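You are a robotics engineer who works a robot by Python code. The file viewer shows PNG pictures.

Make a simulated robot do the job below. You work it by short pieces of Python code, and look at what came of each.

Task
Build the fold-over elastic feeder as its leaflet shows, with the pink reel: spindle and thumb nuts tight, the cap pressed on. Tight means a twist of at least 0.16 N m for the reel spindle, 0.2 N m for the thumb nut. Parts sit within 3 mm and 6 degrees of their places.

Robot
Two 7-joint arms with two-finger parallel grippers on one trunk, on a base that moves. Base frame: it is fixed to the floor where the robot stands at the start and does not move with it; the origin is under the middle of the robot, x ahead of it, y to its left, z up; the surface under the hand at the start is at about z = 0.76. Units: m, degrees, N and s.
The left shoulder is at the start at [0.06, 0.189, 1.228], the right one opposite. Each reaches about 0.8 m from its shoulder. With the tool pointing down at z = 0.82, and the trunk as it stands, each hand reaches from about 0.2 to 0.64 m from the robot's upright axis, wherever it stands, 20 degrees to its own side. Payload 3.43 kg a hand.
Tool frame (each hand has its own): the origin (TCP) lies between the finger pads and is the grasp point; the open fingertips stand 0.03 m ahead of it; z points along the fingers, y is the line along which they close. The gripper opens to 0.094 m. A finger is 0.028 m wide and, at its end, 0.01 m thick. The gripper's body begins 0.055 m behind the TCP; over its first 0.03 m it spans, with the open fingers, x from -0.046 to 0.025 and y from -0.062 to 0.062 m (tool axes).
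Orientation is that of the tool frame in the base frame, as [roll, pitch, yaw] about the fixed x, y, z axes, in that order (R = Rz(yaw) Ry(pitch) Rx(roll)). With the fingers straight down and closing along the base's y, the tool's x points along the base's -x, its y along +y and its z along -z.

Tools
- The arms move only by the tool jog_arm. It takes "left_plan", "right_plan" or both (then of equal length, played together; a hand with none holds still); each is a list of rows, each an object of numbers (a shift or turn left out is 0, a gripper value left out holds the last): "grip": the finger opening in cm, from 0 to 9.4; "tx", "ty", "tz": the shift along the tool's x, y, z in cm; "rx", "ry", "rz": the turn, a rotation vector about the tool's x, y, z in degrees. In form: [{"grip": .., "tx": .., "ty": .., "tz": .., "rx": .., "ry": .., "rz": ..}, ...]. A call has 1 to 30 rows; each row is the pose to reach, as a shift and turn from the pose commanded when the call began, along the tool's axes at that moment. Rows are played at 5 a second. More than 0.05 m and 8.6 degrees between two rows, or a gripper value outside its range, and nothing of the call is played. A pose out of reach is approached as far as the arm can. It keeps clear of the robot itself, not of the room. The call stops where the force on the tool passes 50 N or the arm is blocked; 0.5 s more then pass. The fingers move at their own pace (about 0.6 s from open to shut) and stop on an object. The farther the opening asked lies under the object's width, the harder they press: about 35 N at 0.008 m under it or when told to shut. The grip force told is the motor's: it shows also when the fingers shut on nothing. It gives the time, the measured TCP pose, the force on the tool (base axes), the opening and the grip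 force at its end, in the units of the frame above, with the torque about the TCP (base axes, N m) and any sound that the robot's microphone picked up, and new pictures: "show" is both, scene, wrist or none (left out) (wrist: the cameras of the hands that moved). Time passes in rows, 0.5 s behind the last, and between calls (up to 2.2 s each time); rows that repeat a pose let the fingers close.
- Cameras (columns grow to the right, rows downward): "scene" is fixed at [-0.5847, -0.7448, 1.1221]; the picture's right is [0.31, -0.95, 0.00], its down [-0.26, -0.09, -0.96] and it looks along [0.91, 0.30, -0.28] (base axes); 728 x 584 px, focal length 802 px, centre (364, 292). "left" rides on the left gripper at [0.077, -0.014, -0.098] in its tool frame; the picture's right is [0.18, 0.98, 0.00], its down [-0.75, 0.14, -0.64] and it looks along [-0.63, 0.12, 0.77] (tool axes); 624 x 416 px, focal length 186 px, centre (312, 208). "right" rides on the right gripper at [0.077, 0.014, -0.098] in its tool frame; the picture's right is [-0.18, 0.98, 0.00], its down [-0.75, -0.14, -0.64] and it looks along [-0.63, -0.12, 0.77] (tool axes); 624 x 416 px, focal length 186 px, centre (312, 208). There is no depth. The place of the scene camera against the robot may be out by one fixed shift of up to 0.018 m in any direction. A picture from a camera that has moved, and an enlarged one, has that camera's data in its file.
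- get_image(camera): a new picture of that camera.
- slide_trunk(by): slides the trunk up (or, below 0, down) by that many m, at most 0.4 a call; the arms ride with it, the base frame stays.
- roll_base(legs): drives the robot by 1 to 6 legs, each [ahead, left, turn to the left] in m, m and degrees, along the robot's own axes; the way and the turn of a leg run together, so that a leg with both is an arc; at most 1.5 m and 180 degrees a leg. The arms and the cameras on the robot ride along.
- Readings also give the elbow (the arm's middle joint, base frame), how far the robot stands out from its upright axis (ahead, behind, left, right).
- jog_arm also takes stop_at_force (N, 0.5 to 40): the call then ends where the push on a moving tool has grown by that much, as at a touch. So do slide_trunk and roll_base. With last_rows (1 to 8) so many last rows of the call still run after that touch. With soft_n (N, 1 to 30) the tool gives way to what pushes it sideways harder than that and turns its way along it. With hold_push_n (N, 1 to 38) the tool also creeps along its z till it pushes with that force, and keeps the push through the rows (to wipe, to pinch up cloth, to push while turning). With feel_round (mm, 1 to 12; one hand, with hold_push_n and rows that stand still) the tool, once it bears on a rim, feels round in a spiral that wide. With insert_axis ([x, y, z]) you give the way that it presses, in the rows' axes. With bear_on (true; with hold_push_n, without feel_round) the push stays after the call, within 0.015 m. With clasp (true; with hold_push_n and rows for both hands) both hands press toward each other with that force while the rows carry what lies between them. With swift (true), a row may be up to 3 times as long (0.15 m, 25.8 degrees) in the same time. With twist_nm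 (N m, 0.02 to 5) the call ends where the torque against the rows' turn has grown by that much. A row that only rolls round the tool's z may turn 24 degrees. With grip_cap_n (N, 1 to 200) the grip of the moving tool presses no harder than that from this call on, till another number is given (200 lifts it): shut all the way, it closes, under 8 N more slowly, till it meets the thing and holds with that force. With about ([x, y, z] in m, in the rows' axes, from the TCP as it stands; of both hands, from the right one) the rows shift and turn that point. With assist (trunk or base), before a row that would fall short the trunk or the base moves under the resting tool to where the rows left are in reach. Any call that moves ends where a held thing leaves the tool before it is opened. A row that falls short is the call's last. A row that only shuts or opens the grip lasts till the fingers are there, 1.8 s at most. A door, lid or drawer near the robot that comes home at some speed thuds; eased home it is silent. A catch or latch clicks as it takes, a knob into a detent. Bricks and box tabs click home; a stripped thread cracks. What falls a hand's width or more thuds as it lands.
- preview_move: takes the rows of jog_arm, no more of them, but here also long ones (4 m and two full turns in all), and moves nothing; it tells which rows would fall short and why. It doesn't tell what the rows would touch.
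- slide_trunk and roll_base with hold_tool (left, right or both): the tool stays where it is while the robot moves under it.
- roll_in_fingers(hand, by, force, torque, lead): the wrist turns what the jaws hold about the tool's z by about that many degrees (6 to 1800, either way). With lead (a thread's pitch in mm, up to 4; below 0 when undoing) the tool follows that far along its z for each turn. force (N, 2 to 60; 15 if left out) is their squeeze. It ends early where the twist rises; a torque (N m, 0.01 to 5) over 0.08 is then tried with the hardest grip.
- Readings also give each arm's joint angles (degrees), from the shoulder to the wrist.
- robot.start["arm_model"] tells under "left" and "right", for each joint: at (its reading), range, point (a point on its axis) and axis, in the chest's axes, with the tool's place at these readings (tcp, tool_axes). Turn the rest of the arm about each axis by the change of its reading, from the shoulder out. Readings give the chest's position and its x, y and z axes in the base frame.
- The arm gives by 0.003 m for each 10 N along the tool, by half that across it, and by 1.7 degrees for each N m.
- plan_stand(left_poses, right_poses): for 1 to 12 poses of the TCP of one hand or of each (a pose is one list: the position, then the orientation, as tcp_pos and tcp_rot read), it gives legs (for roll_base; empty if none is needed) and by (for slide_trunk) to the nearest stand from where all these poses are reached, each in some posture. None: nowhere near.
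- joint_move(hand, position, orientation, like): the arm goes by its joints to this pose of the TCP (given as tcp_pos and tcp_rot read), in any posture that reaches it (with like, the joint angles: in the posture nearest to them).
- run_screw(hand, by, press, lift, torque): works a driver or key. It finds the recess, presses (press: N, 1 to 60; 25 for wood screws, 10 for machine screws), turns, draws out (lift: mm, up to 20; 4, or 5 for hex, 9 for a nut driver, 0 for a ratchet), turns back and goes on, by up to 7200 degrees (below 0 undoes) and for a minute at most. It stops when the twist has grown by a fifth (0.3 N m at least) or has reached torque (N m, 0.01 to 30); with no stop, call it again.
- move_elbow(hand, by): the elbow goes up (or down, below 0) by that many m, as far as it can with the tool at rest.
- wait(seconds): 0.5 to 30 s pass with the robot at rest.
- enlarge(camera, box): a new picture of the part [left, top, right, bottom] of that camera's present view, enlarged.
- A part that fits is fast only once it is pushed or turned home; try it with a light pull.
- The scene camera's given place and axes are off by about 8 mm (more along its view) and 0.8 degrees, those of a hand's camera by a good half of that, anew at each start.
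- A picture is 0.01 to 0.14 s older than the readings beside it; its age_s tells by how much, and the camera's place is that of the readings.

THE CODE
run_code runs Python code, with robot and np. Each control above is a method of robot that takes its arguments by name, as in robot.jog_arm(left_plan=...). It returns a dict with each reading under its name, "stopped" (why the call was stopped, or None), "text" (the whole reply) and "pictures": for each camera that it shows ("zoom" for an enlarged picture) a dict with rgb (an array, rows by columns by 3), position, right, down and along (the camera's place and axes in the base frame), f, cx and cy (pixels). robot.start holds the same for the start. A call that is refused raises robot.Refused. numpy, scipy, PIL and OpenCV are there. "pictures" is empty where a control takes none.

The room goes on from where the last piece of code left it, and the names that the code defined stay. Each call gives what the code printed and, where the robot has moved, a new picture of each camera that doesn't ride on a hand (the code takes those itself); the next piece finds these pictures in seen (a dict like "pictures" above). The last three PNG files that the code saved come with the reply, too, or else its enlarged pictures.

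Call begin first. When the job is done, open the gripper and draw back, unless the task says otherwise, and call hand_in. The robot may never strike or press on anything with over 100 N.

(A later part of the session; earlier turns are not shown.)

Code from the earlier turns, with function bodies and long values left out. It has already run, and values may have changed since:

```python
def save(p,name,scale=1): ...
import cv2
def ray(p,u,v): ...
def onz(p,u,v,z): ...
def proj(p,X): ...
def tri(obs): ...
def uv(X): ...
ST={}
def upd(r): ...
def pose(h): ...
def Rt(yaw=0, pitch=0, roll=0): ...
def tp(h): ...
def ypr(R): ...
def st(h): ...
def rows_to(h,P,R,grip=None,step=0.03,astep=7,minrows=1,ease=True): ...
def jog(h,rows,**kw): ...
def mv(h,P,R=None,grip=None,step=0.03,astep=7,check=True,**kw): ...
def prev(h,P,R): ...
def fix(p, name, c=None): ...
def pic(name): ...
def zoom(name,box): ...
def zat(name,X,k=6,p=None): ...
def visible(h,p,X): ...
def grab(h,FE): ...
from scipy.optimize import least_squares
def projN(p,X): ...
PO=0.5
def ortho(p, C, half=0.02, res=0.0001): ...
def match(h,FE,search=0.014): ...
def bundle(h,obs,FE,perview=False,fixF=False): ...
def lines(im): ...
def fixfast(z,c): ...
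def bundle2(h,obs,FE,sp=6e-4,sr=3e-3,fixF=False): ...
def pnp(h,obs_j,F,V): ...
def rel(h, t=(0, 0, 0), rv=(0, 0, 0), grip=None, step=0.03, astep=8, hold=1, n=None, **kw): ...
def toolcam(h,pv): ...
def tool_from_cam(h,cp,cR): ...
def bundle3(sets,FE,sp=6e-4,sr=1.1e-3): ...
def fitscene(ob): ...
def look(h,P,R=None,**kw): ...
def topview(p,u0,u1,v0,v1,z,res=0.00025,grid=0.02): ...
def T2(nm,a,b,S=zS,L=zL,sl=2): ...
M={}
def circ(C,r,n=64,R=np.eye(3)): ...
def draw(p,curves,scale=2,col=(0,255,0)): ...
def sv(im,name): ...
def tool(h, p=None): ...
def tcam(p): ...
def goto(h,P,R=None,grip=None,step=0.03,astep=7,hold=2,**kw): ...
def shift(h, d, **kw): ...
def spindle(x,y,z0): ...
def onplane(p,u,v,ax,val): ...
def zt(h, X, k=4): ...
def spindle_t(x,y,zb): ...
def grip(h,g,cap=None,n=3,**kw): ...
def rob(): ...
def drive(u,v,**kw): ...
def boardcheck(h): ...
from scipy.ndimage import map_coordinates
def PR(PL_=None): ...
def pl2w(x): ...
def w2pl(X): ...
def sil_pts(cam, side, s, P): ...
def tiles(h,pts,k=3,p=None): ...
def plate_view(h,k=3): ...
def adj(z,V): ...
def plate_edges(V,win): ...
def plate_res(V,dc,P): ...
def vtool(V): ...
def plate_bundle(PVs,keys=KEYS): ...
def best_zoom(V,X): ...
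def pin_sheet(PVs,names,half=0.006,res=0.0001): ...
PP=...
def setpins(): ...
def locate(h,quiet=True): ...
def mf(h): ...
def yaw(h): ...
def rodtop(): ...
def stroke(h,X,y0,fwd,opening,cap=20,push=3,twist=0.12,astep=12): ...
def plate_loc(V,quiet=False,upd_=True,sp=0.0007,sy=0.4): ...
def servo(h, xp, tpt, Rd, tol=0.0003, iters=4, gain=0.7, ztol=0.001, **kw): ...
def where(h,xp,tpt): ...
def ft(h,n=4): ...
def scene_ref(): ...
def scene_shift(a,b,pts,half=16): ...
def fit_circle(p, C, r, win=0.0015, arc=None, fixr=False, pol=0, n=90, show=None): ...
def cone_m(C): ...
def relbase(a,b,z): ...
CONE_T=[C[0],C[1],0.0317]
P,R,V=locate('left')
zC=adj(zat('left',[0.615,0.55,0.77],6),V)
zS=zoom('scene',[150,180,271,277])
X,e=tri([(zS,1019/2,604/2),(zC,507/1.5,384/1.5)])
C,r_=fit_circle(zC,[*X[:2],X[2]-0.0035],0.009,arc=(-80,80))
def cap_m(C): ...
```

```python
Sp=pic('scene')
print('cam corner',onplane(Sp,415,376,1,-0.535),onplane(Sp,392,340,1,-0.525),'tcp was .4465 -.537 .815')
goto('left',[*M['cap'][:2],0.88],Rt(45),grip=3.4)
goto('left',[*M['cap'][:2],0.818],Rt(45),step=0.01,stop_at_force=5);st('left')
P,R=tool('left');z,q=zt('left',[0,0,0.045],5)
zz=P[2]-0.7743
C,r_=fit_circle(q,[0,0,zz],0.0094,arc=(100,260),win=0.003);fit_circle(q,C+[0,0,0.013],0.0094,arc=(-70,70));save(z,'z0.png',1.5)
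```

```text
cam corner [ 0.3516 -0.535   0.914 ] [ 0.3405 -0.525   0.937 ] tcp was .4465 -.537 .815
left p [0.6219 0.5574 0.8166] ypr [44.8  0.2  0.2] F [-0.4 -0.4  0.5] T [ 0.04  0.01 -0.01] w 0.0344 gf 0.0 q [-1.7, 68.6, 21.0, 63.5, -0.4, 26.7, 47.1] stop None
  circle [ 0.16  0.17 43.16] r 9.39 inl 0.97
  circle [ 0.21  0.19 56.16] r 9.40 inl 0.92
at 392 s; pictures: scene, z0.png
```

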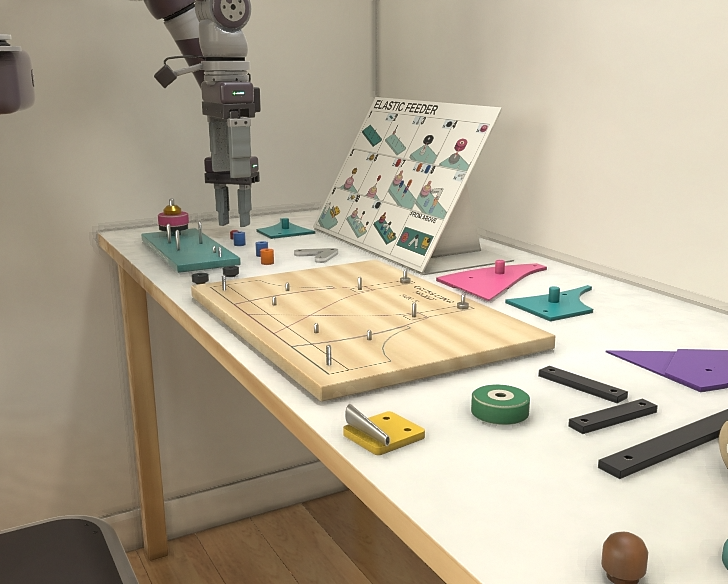

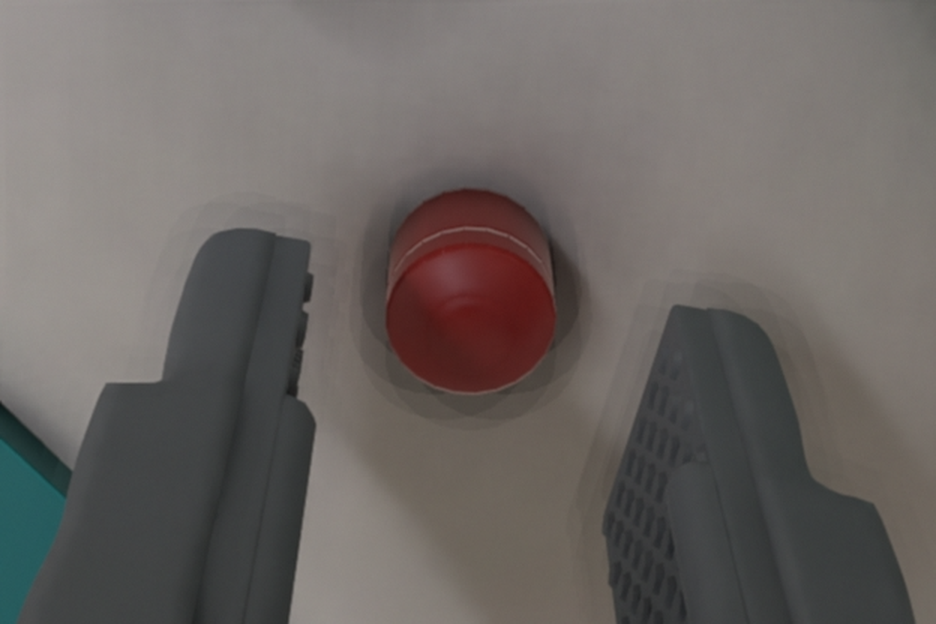

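```python
rel('left',[0.0001,0.0001,0.0234],step=0.005,hold=2,stop_at_force=4);st('left')
z,q=zt('left',[0,0,0.025],5)
C,r_=fit_circle(q,[0,0,0.0198],0.0094,arc=(100,260),win=0.003);fit_circle(q,C+[0,0,0.013],0.0094,arc=(-70,70))
if abs(C[0])<0.002 and abs(C[1])<0.002 and not ST['stopped']:
    grip('left',0,cap=20,n=4)
    rel('left',[0,0,-0.02],step=0.007);st('left')
    rel('left',[0,0,-0.10],step=0.025);st('left')
z,q=zt('left',[0,0,0.025],5);save(z,'z0.png',1.5)
for zz in(0.019,0.020,0.021):
    C,r_=fit_circle(q,[0,0,zz],0.0094,arc=(125,235),fixr=True);fit_circle(q,C+[0,0,0.013],0.0094,arc=(-65,65));fit_circle(q,C+[0,0,0.013],0.0094,arc=(-65,65),fixr=True)
```

```text
left p [0.6226 0.5591 0.7944] ypr [44.8  0.2  0.2] F [ 0.   0.1 -0.2] T [ 0.02 -0.02  0.01] w 0.0344 gf 0.1 q [-1.7, 73.1, 20.2, 59.9, -0.4, 26.6, 47.1] stop None
  circle [ 2.18  0.83 19.8 ] r 9.23 inl 0.97
  circle [ 2.18  0.84 32.8 ] r 9.29 inl 0.96
  circle [-0.09  0.24 19.  ] r 9.40 inl 0.30
  circle [ 4.43 -0.76 32.  ] r 6.96 inl 0.62
  circle [ 2.02  0.43 32.  ] r 9.40 inl 0.39
  circle [ 1.16 -2.64 20.  ] r 9.40 inl 0.72
  circle [ 1.03 -2.33 33.  ] r 9.75 inl 0.43
  circle [ 1.3  -2.55 33.  ] r 9.40 inl 0.37
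  circle [ 1.47  1.02 21.  ] r 9.40 inl 1.00
  circle [ 1.52  1.   34.  ] r 9.33 inl 0.98
  circle [ 1.44  1.01 34.  ] r 9.40 inl 0.98
at 393 s; pictures: scene, z0.png
```

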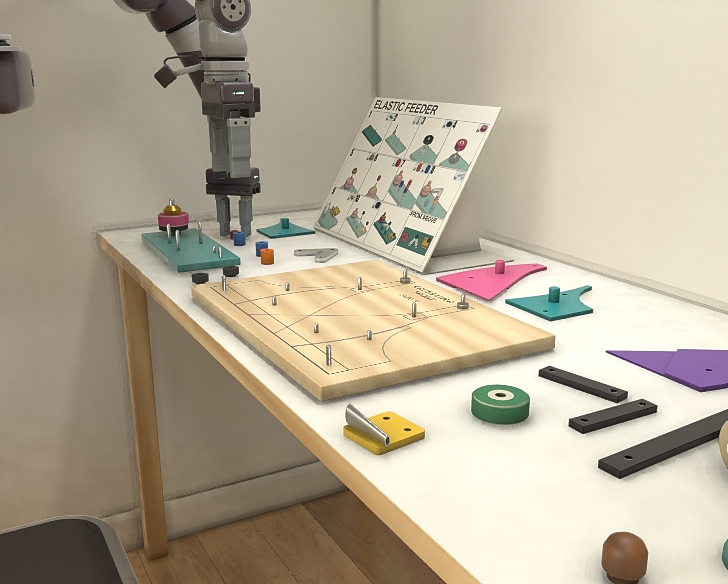

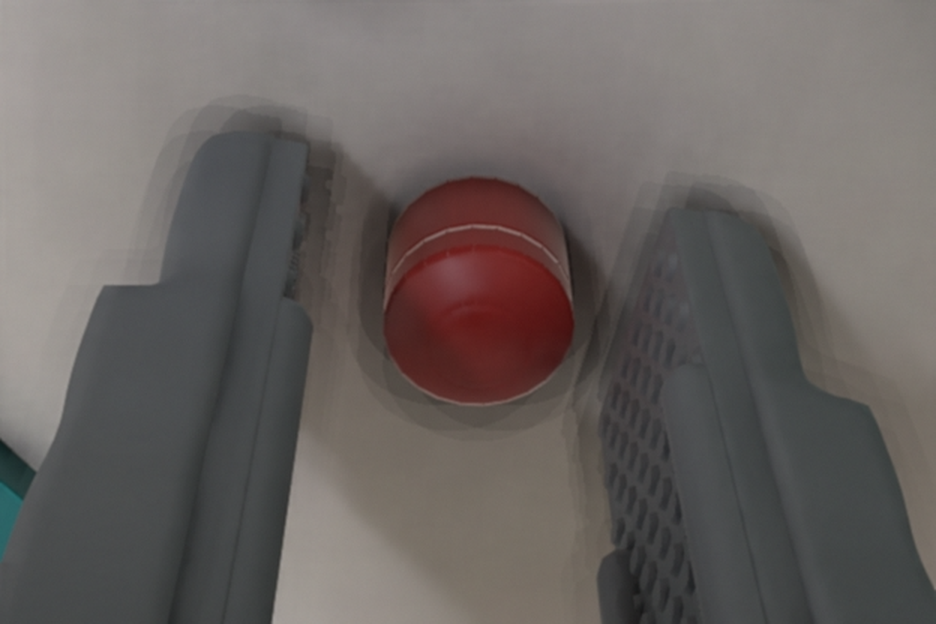

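```python
def fit_model(p,C,circs,win=0.002,zsig=0.001,quiet=False):
    # circs: (offset xyz, radius, arc or None, polarity); solves the translation C
    C=np.array(C,float);z0=C[2];im=cv2.GaussianBlur(p['rgb'].astype(np.float32),(0,0),0.8)
    for it in range(4):
        E=[]
        for off,r,arc,pol in circs:
            a=np.radians(np.linspace(*arc,60)) if arc else np.linspace(0,2*np.pi,60,endpoint=False)
            D=np.stack([np.cos(a),np.sin(a),0*a],1);tt=np.linspace(-win,win,61)
            X=C+np.array(off)+D[:,None,:]*(r+tt)[None,:,None];q=projN(p,X)-PO
            pr=np.stack([map_coordinates(im[...,c],[q[...,1],q[...,0]],order=1,mode='nearest') for c in range(3)],-1)
            g=np.gradient(pr,axis=1);s=np.linalg.norm(g,axis=2) if pol==0 else pol*g.sum(2)
            s=cv2.GaussianBlur(s.astype(np.float32),(7,1),0);j=s.argmax(1);ok=(j>1)&(j<59)
            E.append(X[np.arange(len(a)),j][ok]-p['position'])
        def f(x):
            out=[]
            for (off,r,arc,pol),d in zip(circs,E):
                c=x+np.array(off);Y=p['position']+d*((c[2]-p['position'][2])/d[:,2:]);out.append((np.linalg.norm(Y[:,:2]-c[:2],axis=1)-r)*1000)
            return np.r_[np.concatenate(out),(x[2]-z0)/zsig*0.15]
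        so=least_squares(f,C,loss='cauchy',f_scale=0.12,x_scale=1e-3);C=so.x;win=max(win*0.6,0.0005)
    if not quiet: print('  model',(C*1000).round(2),'inl %.2f'%((np.abs(so.fun)<0.15).sum()/(60*len(circs))))
    return C
CAPM=[([0,0,0],0.0094,(100,260),0),([0,0,0.013],0.0094,(-75,75),0)]
C=fit_model(q,[0.0015,0.001,0.021],CAPM,zsig=0.002)
rel('left',[C[0]*0.7,C[1]*0.7,(C[2]-0.0198)*0.7],step=0.002,hold=2,stop_at_force=4);st('left')
z,q=zt('left',[0,0,0.025],5);C=fit_model(q,[0.0003,0.0003,0.020],CAPM,zsig=0.002)
if abs(C[0])<0.001 and abs(C[1])<0.0015 and not ST['stopped']:
    grip('left',0,cap=20,n=4)
    rel('left',[0,0,-0.02],step=0.007);st('left')
    rel('left',[0,0,-0.10],step=0.025);st('left')
z,q=zt('left',[0,0,0.025],5);save(z,'z0.png',1.5)
CAPH=[([0,0,0],0.0094,(120,240),0),([0,0,0.013],0.0094,(-70,70),0)]
C=fit_model(q,C,CAPH,win=0.0015)
```

```text
model [ 1.36  1.04 21.16] inl 0.96
left p [0.6209 0.5571 0.794 ] ypr [44.8  0.2  0.2] F [-0.2  0.1 -0.6] T [-0.02  0.02 -0.02] w 0.0344 gf 0.0 q [-1.8, 73.0, 20.4, 60.2, -0.4, 26.2, 47.2] stop None
  model [-0.32 -0.03 19.75] inl 0.96
left p [0.621  0.5569 0.7939] ypr [45.3 -0.2 -0.2] F [-1.2  0.4 -0.2] T [-0.06  0.02  0.01] w 0.0182 gf 17.5 q [-1.6, 73.1, 20.4, 60.1, 0.7, 26.3, 46.3] stop None
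left p [0.6208 0.5581 0.8136] ypr [45.3 -0.2 -0.2] F [ 0.2 -0.1 -0.6] T [-0.01  0.   -0.01] w 0.0182 gf 17.5 q [-1.4, 69.2, 21.1, 63.0, 0.6, 26.6, 46.2] stop None
left p [0.6199 0.5588 0.9133] ypr [45.3 -0.3 -0.1] F [-0.3 -0.6  0.4] T [-0.01  0.01  0.  ] w 0.0182 gf 17.4 q [-1.5, 52.3, 21.9, 74.4, 0.5, 31.3, 46.3] stop None
  model [ 0.39 -0.23 18.61] inl 0.88
at 398 s; pictures: scene, z0.png
```

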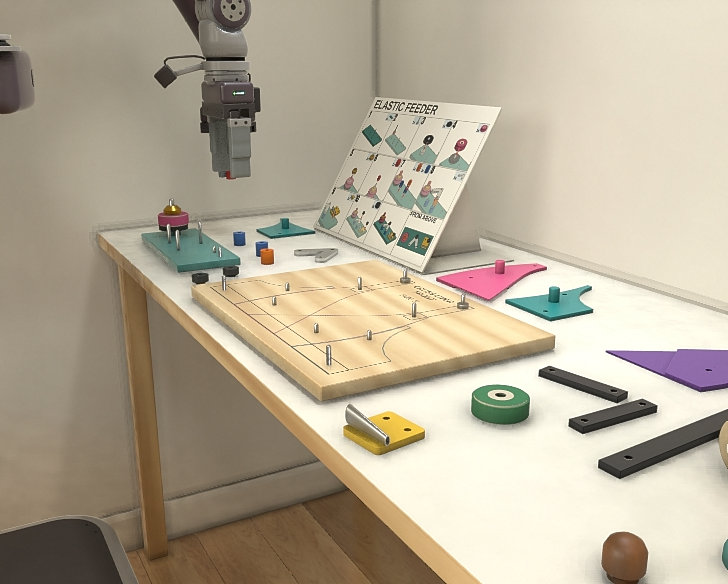

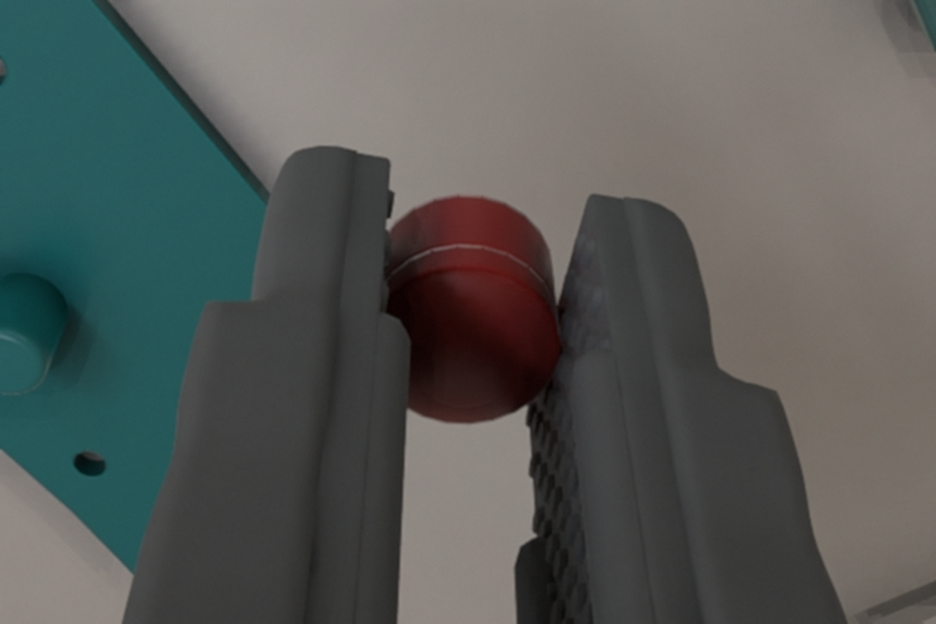

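```python
CAP_T=[-0.0001,-0.00012,0.0324]
goto('left',[*M['tip'][:2],0.846+0.0324+0.03],Rt(45),step=0.02);st('left')
goto('left',[*M['tip'][:2],0.846+0.0324+0.012],Rt(45),step=0.01);st('left')
servo('left',np.array(PP['tip'])+[0,0,0.003],CAP_T,Rt(45))
r=rel('left',[0,0,0.014],step=0.0008,hold=2,stop_at_force=3);st('left')
P,R,V=where('left',PP['tip'],CAP_T)
z,q=zt('left',[0,0,0.025],4);save(z,'z0.png',1.2)
zS=zoom('scene',[130,160,251,257]);save(zS,'z1.png',1.5)
```

```text
left p [0.5081 0.5829 0.9071] ypr [45.1  0.2  0.3] F [-0.2  0.4  1.4] T [ 0.01 -0.02  0.01] w 0.0182 gf 18.4 q [1.5, 36.6, 34.5, 97.0, -1.7, 11.9, 45.4] stop None
left p [0.5083 0.5831 0.8923] ypr [45.1 -0.  -0.2] F [-1.  -0.3  0.8] T [ 0.01 -0.01 -0.01] w 0.0182 gf 17.3 q [2.0, 39.3, 35.0, 95.2, 2.0, 10.2, 41.3] stop None
  err mm [-1.14  0.7  -9.84] rot [-0.31 -0.14  0.11] n [43, 60, 0, 13] mad 0.019 yaw -1.78
  err mm [ 0.39  0.17 -0.79] rot [-0.32 -0.07  0.05] n [43, 61, 0, 13] mad 0.018 yaw -1.87
  err mm [0.03 1.   0.04] rot [ 0.19 -0.32  0.06] n [42, 61, 0, 13] mad 0.018 yaw -1.82
  err mm [ 0.24  0.44 -0.18] rot [0.33 0.22 0.08] n [41, 59, 0, 13] mad 0.015 yaw -1.83
  err mm [ 0.05 -0.23 -0.32] rot [-0.08  0.27  0.08] n [42, 60, 0, 13] mad 0.016 yaw -1.86
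  >> stopped in row 19 (left hand): the force on the tool changed by as much as was asked; the commanded pose now lies on the row's line, as far along as the tool got
left p [0.5089 0.5844 0.8688] ypr [45.   0.3 -0.1] F [0.7 0.1 0.3] T [-0.01 -0.03  0.04] w 0.0182 gf 17.6 q [1.9, 43.0, 35.6, 92.9, -0.5, 8.1, 43.8] stop stopped in row 19 (left hand): the force on the tool changed by as much as was asked; the commanded pose now lies on the row's line, as far along as the tool got
  part - target mm [ 0.31  0.02 -8.73] ypr [45.1   0.27 -0.01] mad 0.018 plate 0.5037 0.4851 -1.83
at 408 s; pictures: scene, z0.png, z1.png
```

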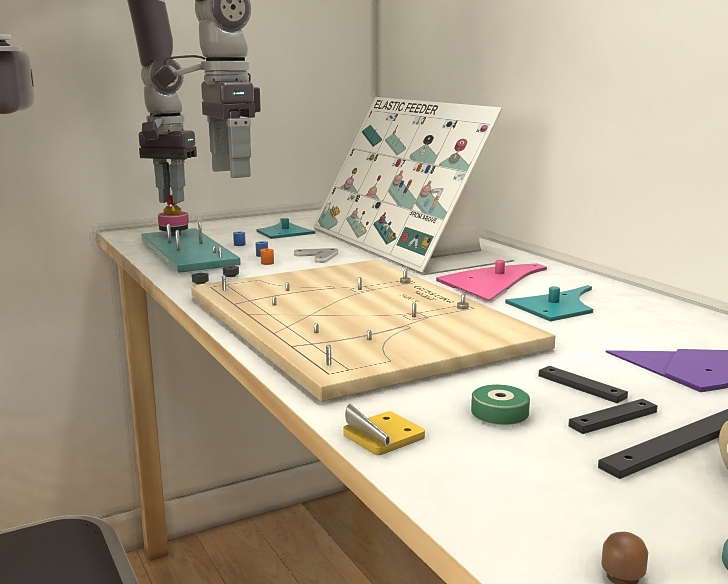

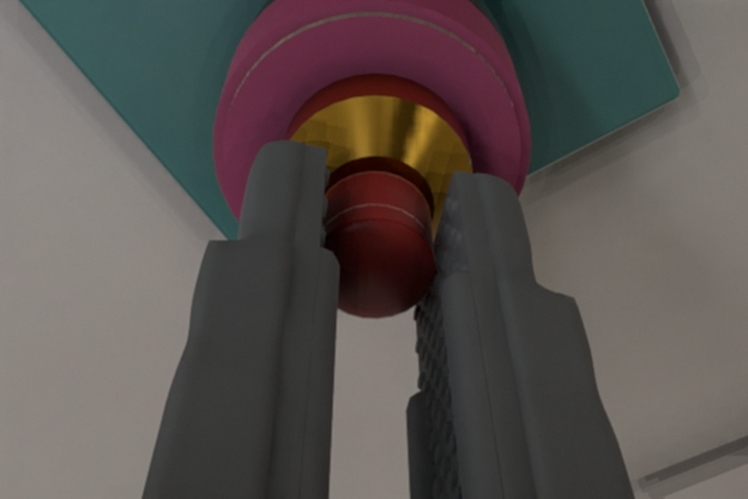

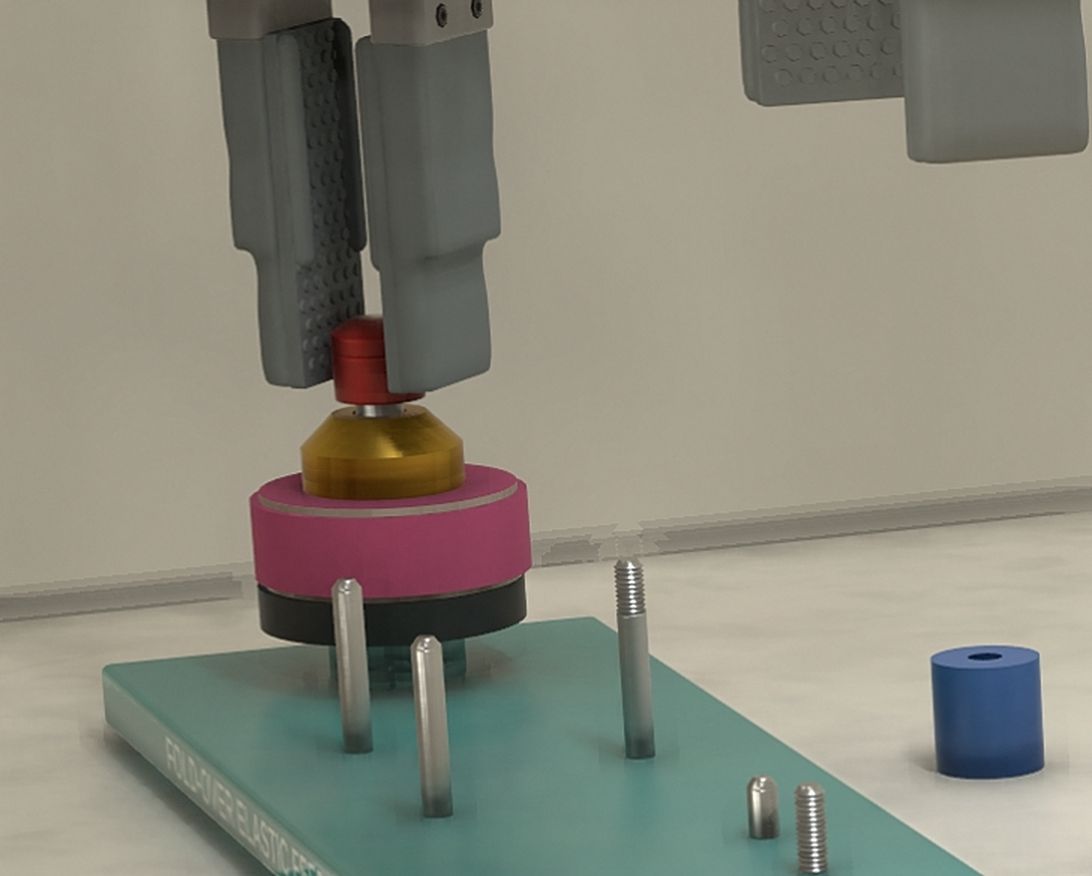

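```python
grip('left',0,cap=35,n=3)
for i in range(9):
    r=rel('left',[0,0,0.001],n=2,hold=2);F=mf('left')
    P,R,V=where('left',PP['tip'],CAP_T);print(i,'F',F,'w',ST['left_gripper_width'],ST['left_grasp_force'])
    if F[2]>22 or 'click' in r['text'] or 'sound' in r['text']: print(r['text']);break
z,q=zt('left',[0,0,0.025],4);fit_model(q,[0,0,0.019],CAPH,win=0.0015)
zS=zoom('scene',[130,160,251,257]);save(zS,'z1.png',1.5)
```

```text
left p [0.509  0.5838 0.8689] ypr [45.   0.2  0. ] F [-1.5  0.5 -0.5] T [0.01 0.02 0.02] w 0.018 gf 34.8 q [1.8, 43.1, 35.6, 92.8, -0.6, 8.3, 44.2] stop None
  part - target mm [ 0.18 -0.55 -8.9 ] ypr [45.1   0.27  0.01] mad 0.016 plate 0.5037 0.4849 -1.83
0 F [0.7  0.98 2.21] w 0.018 34.9
  part - target mm [ 0.14 -0.3  -9.06] ypr [45.11  0.22 -0.01] mad 0.017 plate 0.5037 0.4847 -1.82
1 F [-0.29 -0.5   5.3 ] w 0.018 34.8
  >> heard: snap
  part - target mm [ 0.05 -0.23 -9.08] ypr [44.93  0.04  0.06] mad 0.016 plate 0.5041 0.4851 -1.91
2 F [-2.61  0.36  8.85] w 0.018 35.1
  part - target mm [ 0.03 -0.18 -9.04] ypr [45.01  0.17  0.2 ] mad 0.017 plate 0.5046 0.4852 -1.81
3 F [-3.29  2.26 13.08] w 0.018 34.9
  part - target mm [ 0.13 -0.18 -9.03] ypr [45.02  0.2   0.18] mad 0.016 plate 0.5048 0.4854 -1.79
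4 F [-2.92  3.73 16.95] w 0.018 34.9
  part - target mm [ 0.16 -0.13 -9.01] ypr [45.05  0.29  0.21] mad 0.018 plate 0.5049 0.4855 -1.80
5 F [-3.06  3.54 16.83] w 0.018 34.9
  part - target mm [ 0.21 -0.14 -9.03] ypr [44.94  0.32  0.13] mad 0.017 plate 0.5052 0.4856 -1.88
6 F [-3.36  3.39 18.96] w 0.018 34.8
  part - target mm [ 0.23 -0.15 -9.04] ypr [44.94  0.35  0.11] mad 0.016 plate 0.5053 0.4857 -1.89
7 F [-4.05  3.46 21.41] w 0.018 34.9
  part - target mm [ 0.27 -0.1  -9.07] ypr [44.97  0.3   0.04] mad 0.015 plate 0.5054 0.4857 -1.88
8 F [-4.93  2.12 23.99] w 0.018 34.6
t: 417.0
left_tcp_pos: [0.7718, 0.068, 0.8685]
left_tcp_rot: [-180.0, 0.3, -178.8]
left_wrist_force: [-2.5, 4.7, 24.5]
left_mean force: [-2.08, 4.95, 23.99]
left_torque: [0.13, 0.05, -0.04]
left_gripper_width: 0.018
left_grasp_force: 34.6
left_joint angles: [1.9, 43.6, 35.4, 92.2, -1.0, 8.7, 44.3]
left_elbow: [0.7163, 0.1186, 1.3359]
right_tcp_pos: [0.5122, -0.1893, 0.9678]
right_tcp_rot: [-180.0, -0.1, 136.2]
right_wrist_force: [-0.5, 0.0, 0.4]
right_mean force: [-0.18, 0.13, -0.27]
right_torque: [0.0, 0.0, 0.0]
right_gripper_width: 0.0708
right_grasp_force: 0.0
right_joint angles: [-4.3, 23.0, 38.6, 98.5, -0.2, 20.1, 4.1]
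right_elbow: [0.4172, -0.1095, 1.4158]
left joints allow a turn about the tool's z of: [210.0, -130.0]
trunk travel left (down, up): [-0.797, 0.193]
robot x, y, heading: [0.3371, 0.2099, -44.5]
stands out: [0.459, 0.262, 0.256, 0.26]
chest position: [0.3364, 0.2071, 1.2242]
chest axes: [[0.7185, -0.6955, 0.0006], [0.6955, 0.7185, 0.0005], [-0.0008, 0.0, 1.0]]
  model [ 1.68 -0.49 17.14] inl 0.82
at 417 s; pictures: scene, z1.png
```

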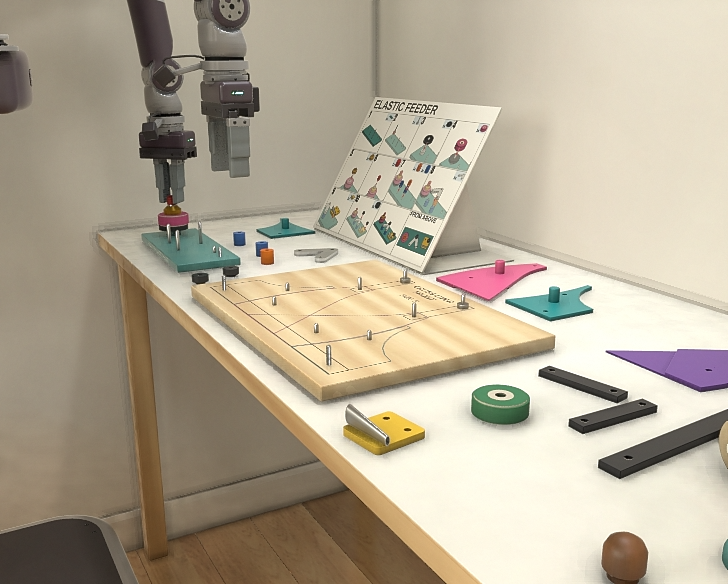

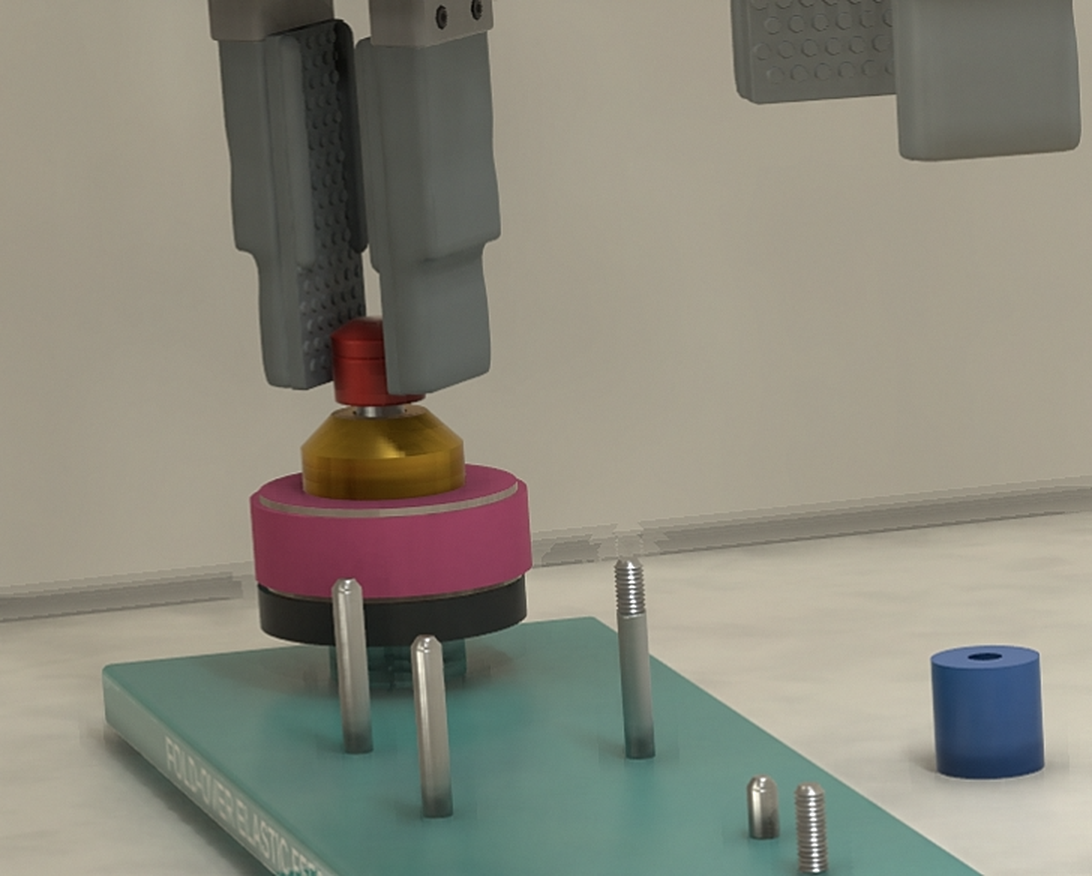

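```python
rel('left',[0,0,-0.007],n=7,hold=2);print(mf('left'))
for i in range(8):
    r=rel('left',[0,0,-0.0005],n=1,hold=3);F=mf('left')
    P,R,V=where('left',PP['tip'],CAP_T);print(i,'F',F)
    if F[2]<-1.8: break
```

```text
[-0.31  1.02  6.08]
  part - target mm [-0.08 -0.01 -8.77] ypr [45.06  0.42 -0.12] mad 0.016 plate 0.5043 0.4853 -1.83
0 F [0.32 0.7  5.13]
  part - target mm [-0.07 -0.   -8.78] ypr [45.06  0.41 -0.11] mad 0.015 plate 0.5039 0.4852 -1.83
1 F [0.23 1.25 5.45]
  part - target mm [-0.05  0.01 -8.78] ypr [45.06  0.4  -0.12] mad 0.015 plate 0.5037 0.4851 -1.83
2 F [0.46 1.35 5.82]
  part - target mm [-0.15 -0.   -8.51] ypr [45.06  0.39 -0.11] mad 0.018 plate 0.5036 0.4850 -1.83
3 F [0.7  0.92 2.74]
  part - target mm [-0.18  0.02 -8.5 ] ypr [45.06  0.4  -0.13] mad 0.015 plate 0.5036 0.4850 -1.83
4 F [ 1.4   0.86 -0.71]
  part - target mm [-0.13 -0.05 -8.47] ypr [45.04  0.34 -0.02] mad 0.016 plate 0.5036 0.4850 -1.84
5 F [-0.15  1.63 -3.14]
at 424 s; pictures: scene, 1181_zoom.png, 1182_zoom.png, 1183_zoom.png
```

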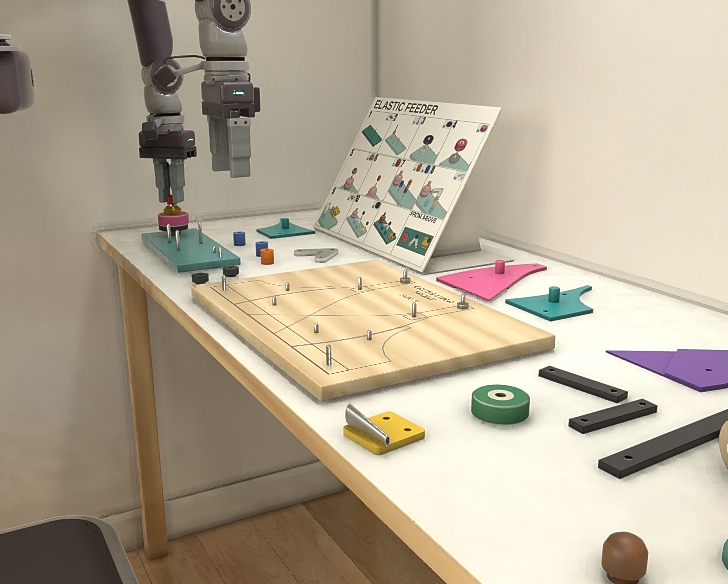

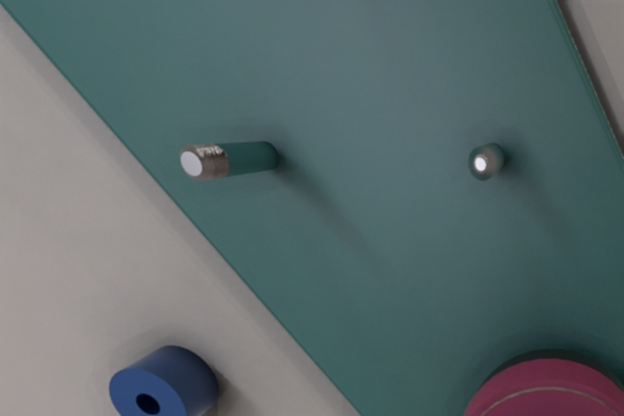

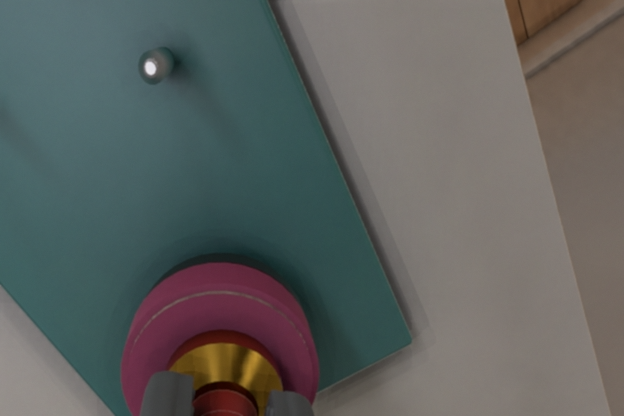

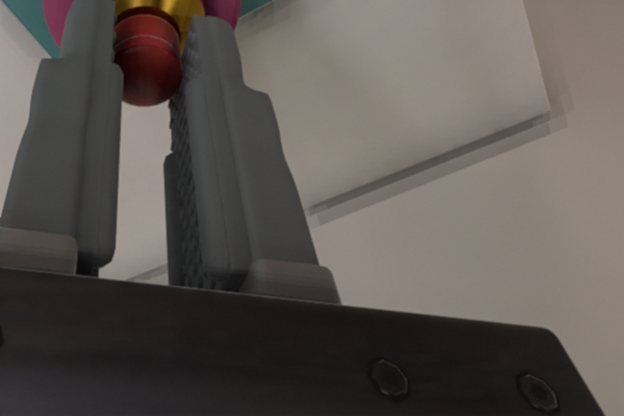

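```python
rel('left',[0,0,0.001],n=2,hold=2)
jog('left',[dict(grip=3.6)]*3)
rel('left',[0,0,-0.06],step=0.015);st('left')
goto('left',[0.60,0.44,0.93],Rt(0));st('left')
goto('right',[0.42,0.15,1.0],Rt(0));st('right')
zS=zoom('scene',[130,160,251,257]);save(zS,'z1.png',1.0)
# rectified leaflet from the scene camera
zl=[zoom('scene',b) for b in([380,150,470,222],[335,190,425,262])]
save(zl[0],'z0.png',1.8);save(zl[1],'z2.png',1.8)
```

```text
left p [0.5068 0.5828 0.9297] ypr [45.1  0.3 -0. ] F [ 0.1 -0.1 -0.2] T [-0.06  0.02 -0.01] w 0.0359 gf 0.1 q [1.8, 32.7, 33.6, 99.5, -0.6, 13.9, 44.1] stop None
left p [0.599  0.4404 0.9301] ypr [ 0.1 -0.   0.2] F [-1.   0.  -0.1] T [-0.04  0.    0.  ] w 0.0359 gf 0.0 q [-16.8, 49.5, 22.0, 75.8, -0.4, 32.7, 17.4] stop None
right p [0.4209 0.1512 0.9994] ypr [ 0.1 -0.2 -0. ] F [-0.1  0.   0.5] T [-0.04 -0.01 -0.02] w 0.0708 gf 0.1 q [9.3, 7.2, 42.1, 116.0, -0.3, 14.7, -9.3] stop None
at 432 s; pictures: scene, z1.png, z0.png, z2.png
```

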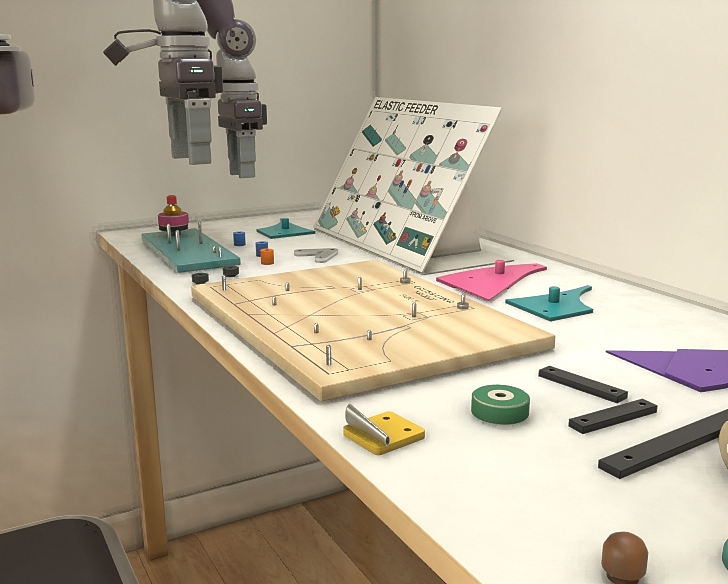

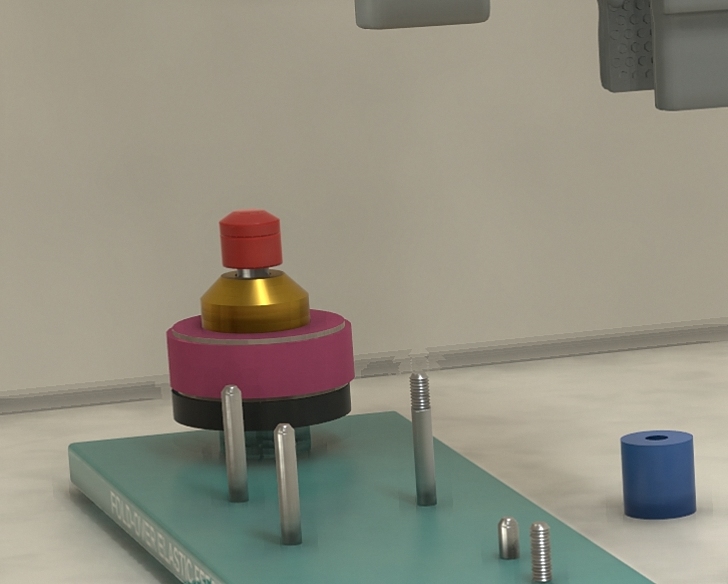

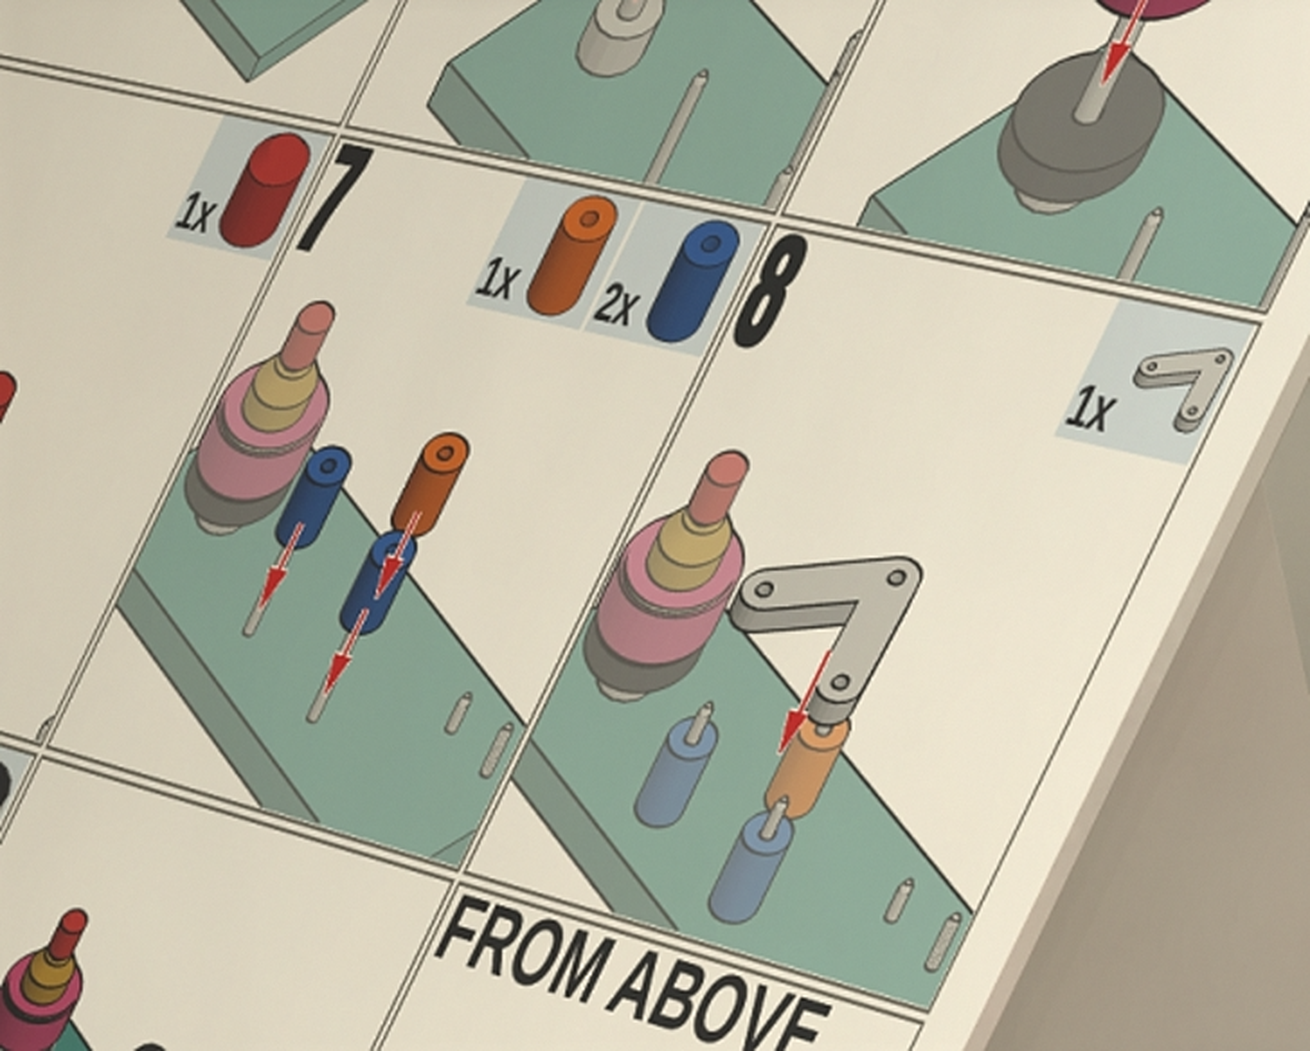

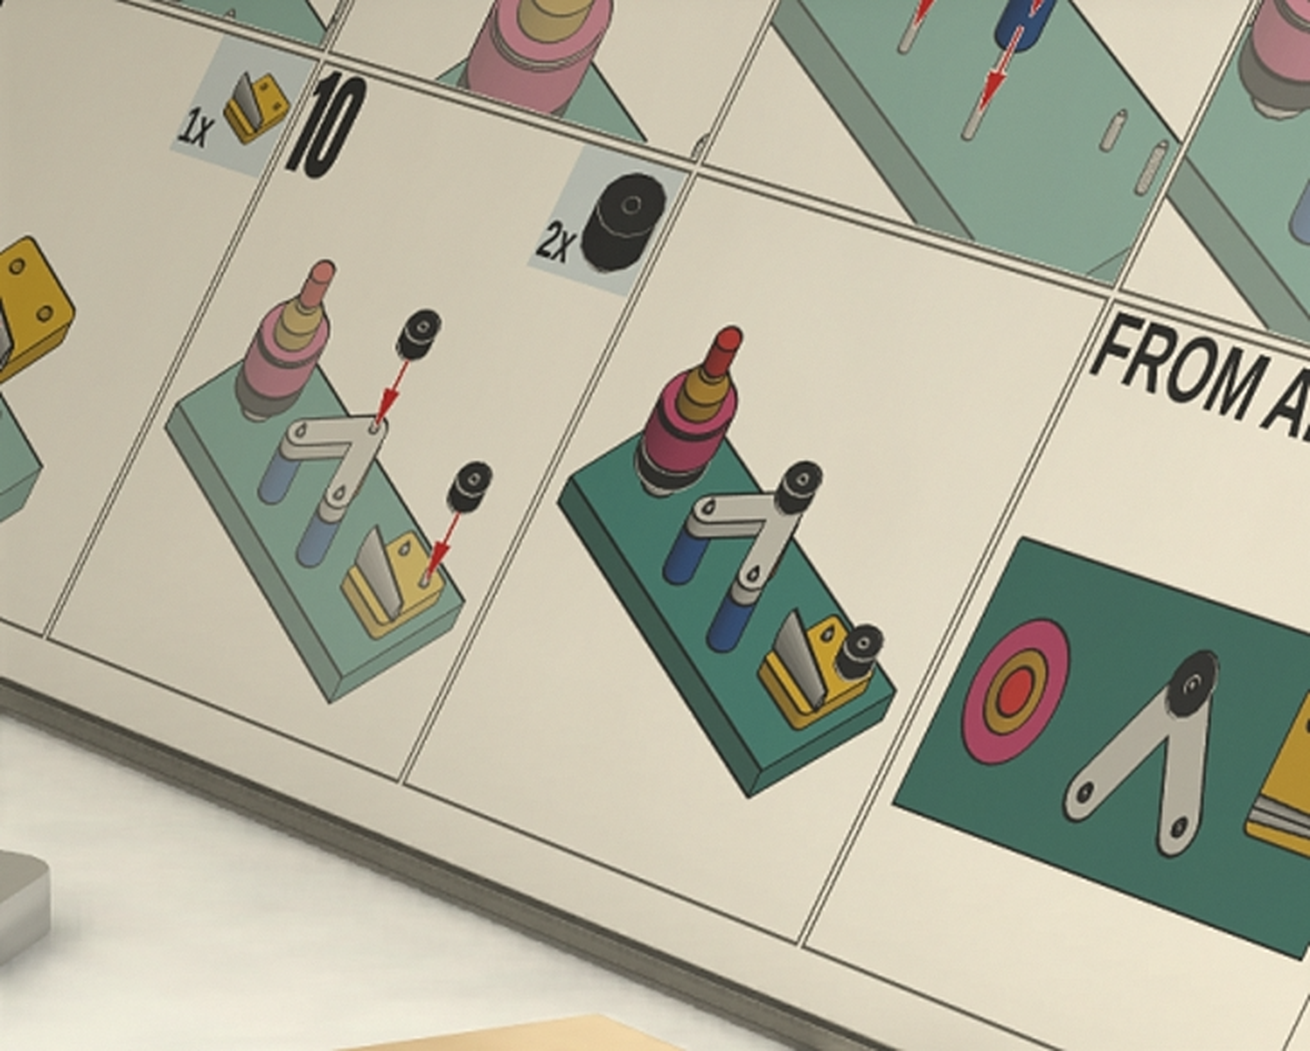

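```python
upd(robot.wait(seconds=0.5));st('left');st('right')
ROLM=[([0,0,0],0.0114,None,0),([0,0,0],0.00356,None,1),([0,0,0.024],0.0114,(-65,65),0)]
ROLH=[([0,0,0],0.0114,(125,235),0),([0,0,0],0.0114,(-55,55),0),([0,0,0],0.00356,None,1),([0,0,0.024],0.0114,(-60,60),0)]
def pick_round(h,X,yw,model,ztop,opening,cap=15,k=4.5,lift=0.10,held=None):
    # X: top centre of the part; ztop: where that shall lie on the tool's z
    goto(h,[X[0],X[1],0.89],Rt(yw),grip=opening)
    goto(h,[X[0],X[1],X[2]+0.042],Rt(yw),step=0.01,stop_at_force=5);st(h)
    if ST['stopped']: return None
    P,R=tool(h);z,q=zt(h,[0,0,0.045],k);C=fit_model(q,R.T@(np.array(X)-P),model,win=0.003,zsig=0.0007)
    rel(h,[C[0],C[1],C[2]-ztop],step=0.004,hold=2,stop_at_force=4)
    if ST['stopped']: st(h);return None
    for it in range(4):
        z,q=zt(h,[0,0,ztop+0.005],k);C=fit_model(q,[0,0,ztop],model,win=0.003,zsig=0.001)
        if abs(C[0])<0.0006 and abs(C[1])<0.0008 and abs(C[2]-ztop)<0.0015: break
        if it==3 or np.abs(C[:2]).max()>0.004: save(z,'z0.png');print('not centred');return None
        rel(h,[C[0]*0.7,C[1]*0.7,(C[2]-ztop)*0.7],step=0.002,hold=2,stop_at_force=4)
    grip(h,0,cap=cap,n=4)
    rel(h,[0,0,-0.02],step=0.007);rel(h,[0,0,0.02-lift],step=0.025);st(h)
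    z,q=zt(h,[0,0,ztop+0.005],k);C=fit_model(q,[C[0],0,C[2]],held or model,win=0.0015,zsig=0.0005)
    sv(draw(q,[circ(C+np.array(o),r,40) for o,r,a,p_ in model],1.5),'z0.png')
    return C
C=pick_round('left',M['blueL'],0,ROLM,0.016,3.8,held=ROLH)
```

```text
left p [0.599  0.4403 0.93  ] ypr [ 0.1 -0.   0.2] F [-0.1  0.6 -0.3] T [0.   0.   0.02] w 0.0359 gf 0.0 q [-16.8, 49.5, 22.0, 75.7, -0.4, 32.7, 17.4] stop None
right p [0.4209 0.1512 0.9994] ypr [ 0.1 -0.2 -0. ] F [-0.8  0.9  0.2] T [0.01 0.01 0.02] w 0.0708 gf 0.0 q [9.3, 7.2, 42.1, 116.0, -0.3, 14.7, -9.3] stop None
left p [0.609  0.5023 0.8256] ypr [0.1 0.2 0.1] F [-0.6 -1.1  0.6] T [-0.01  0.01 -0.01] w 0.0383 gf 0.1 q [-8.8, 65.3, 23.2, 65.6, -0.2, 25.7, 9.2] stop None
  model [-0.94 -0.86 41.75] inl 0.97
  model [ 0.46  0.85 15.11] inl 0.99
  model [ 0.9  -0.28 16.27] inl 0.97
  model [-0.39  0.02 16.32] inl 0.99
left p [0.6088 0.5013 0.8006] ypr [ 0.  -0.2  0.1] F [-0.2 -0.6 -0.1] T [ 0.01 -0.01 -0.03] w 0.0213 gf 14.4 q [-9.0, 70.4, 22.4, 61.7, -0.3, 25.7, 9.5] stop None
left p [0.6105 0.4998 0.9028] ypr [-0.  -0.1  0.1] F [0.2 0.2 0.2] T [0.   0.01 0.01] w 0.0213 gf 14.4 q [-9.2, 52.7, 23.6, 73.7, -0.3, 30.0, 9.7] stop None
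  model [-1.15 -0.09 16.35] inl 0.90
at 445 s; pictures: scene, z0.png
```

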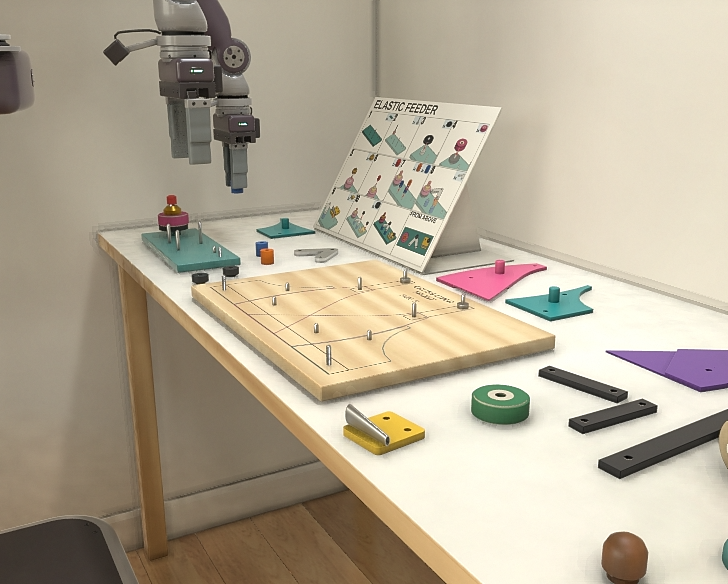

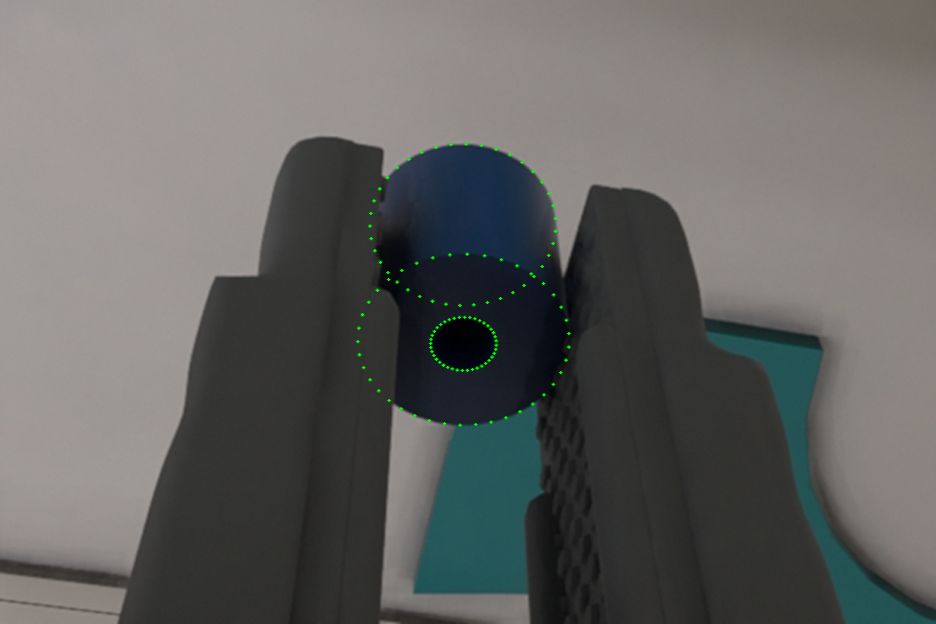

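```python
def onto_pin(h,pin,tpt,yw,first=0.012):
    goto(h,[*M[pin][:2],0.90],Rt(yw),step=0.02)
    goto(h,M[pin]+[0,0,tpt[2]+0.012],Rt(yw),step=0.01,stop_at_force=4);st(h)
    P,R,V=servo(h,np.array(PP[pin])+[0,0,0.003],tpt,Rt(yw))
    e=(P+R@np.array(tpt))-pl2w(PP[pin])
    if np.linalg.norm(e[:2])>0.0008: print('not centred');return None
    r=rel(h,[0,0,first],step=0.0008,hold=2,stop_at_force=3);st(h)
    return where(h,PP[pin],tpt)
def slide_down(h,pin,tpt,total,P,R):
    e=(P+R@np.array(tpt))-pl2w(PP[pin]);d=R.T@(-e*[0.6,0.6,0]);d[2]=total+e[2]+0.003
    r=rel(h,d,n=min(28,int(np.ceil(d[2]/0.001))),hold=2,stop_at_force=3);st(h)
    return where(h,PP[pin],tpt)
ROL_T=C+[0,0,0.024]
out=onto_pin('left','pinL',ROL_T,35)
zS=zoom('scene',[130,180,251,277]);save(zS,'z1.png',1.2)
z,q=zt('left',[0,0,0.025],3);save(z,'z0.png',1.2)
```

```text
left p [0.4796 0.5156 0.8624] ypr [35.   0.1  0. ] F [-0.2  0.2 -0.1] T [-0.   -0.03  0.  ] w 0.0213 gf 14.2 q [-10.1, 41.2, 39.6, 94.6, -1.6, 4.5, 46.8] stop None
  err mm [-1.54 -1.2  -8.16] rot [ 0.07  0.24 -0.05] n [74, 63, 18, 14] mad 0.017 yaw -1.83
  err mm [-0.29 -0.59 -0.31] rot [ 0.01  0.26 -0.08] n [73, 63, 17, 14] mad 0.019 yaw -1.86
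  err mm [ 0.07 -0.65 -0.33] rot [ 0.03  0.23 -0.09] n [73, 63, 17, 14] mad 0.017 yaw -1.86
  err mm [-0.29  0.54 -0.54] rot [ 0.03  0.24 -0.14] n [74, 62, 18, 14] mad 0.017 yaw -1.91
  err mm [-0.3   0.35  0.22] rot [ 0.06  0.21 -0.11] n [74, 63, 18, 14] mad 0.015 yaw -1.90
left p [0.4798 0.5139 0.8434] ypr [35.1  0.1  0. ] F [-0.3  0.3 -0.2] T [-0.01  0.02  0.  ] w 0.0213 gf 14.0 q [-10.3, 44.8, 40.3, 91.8, -2.3, 3.0, 47.7] stop None
  part - target mm [ 0.48  0.23 -9.26] ypr [34.9   0.21  0.07] mad 0.014 plate 0.5044 0.4845 -1.90
at 456 s; pictures: scene, z1.png, z0.png
```

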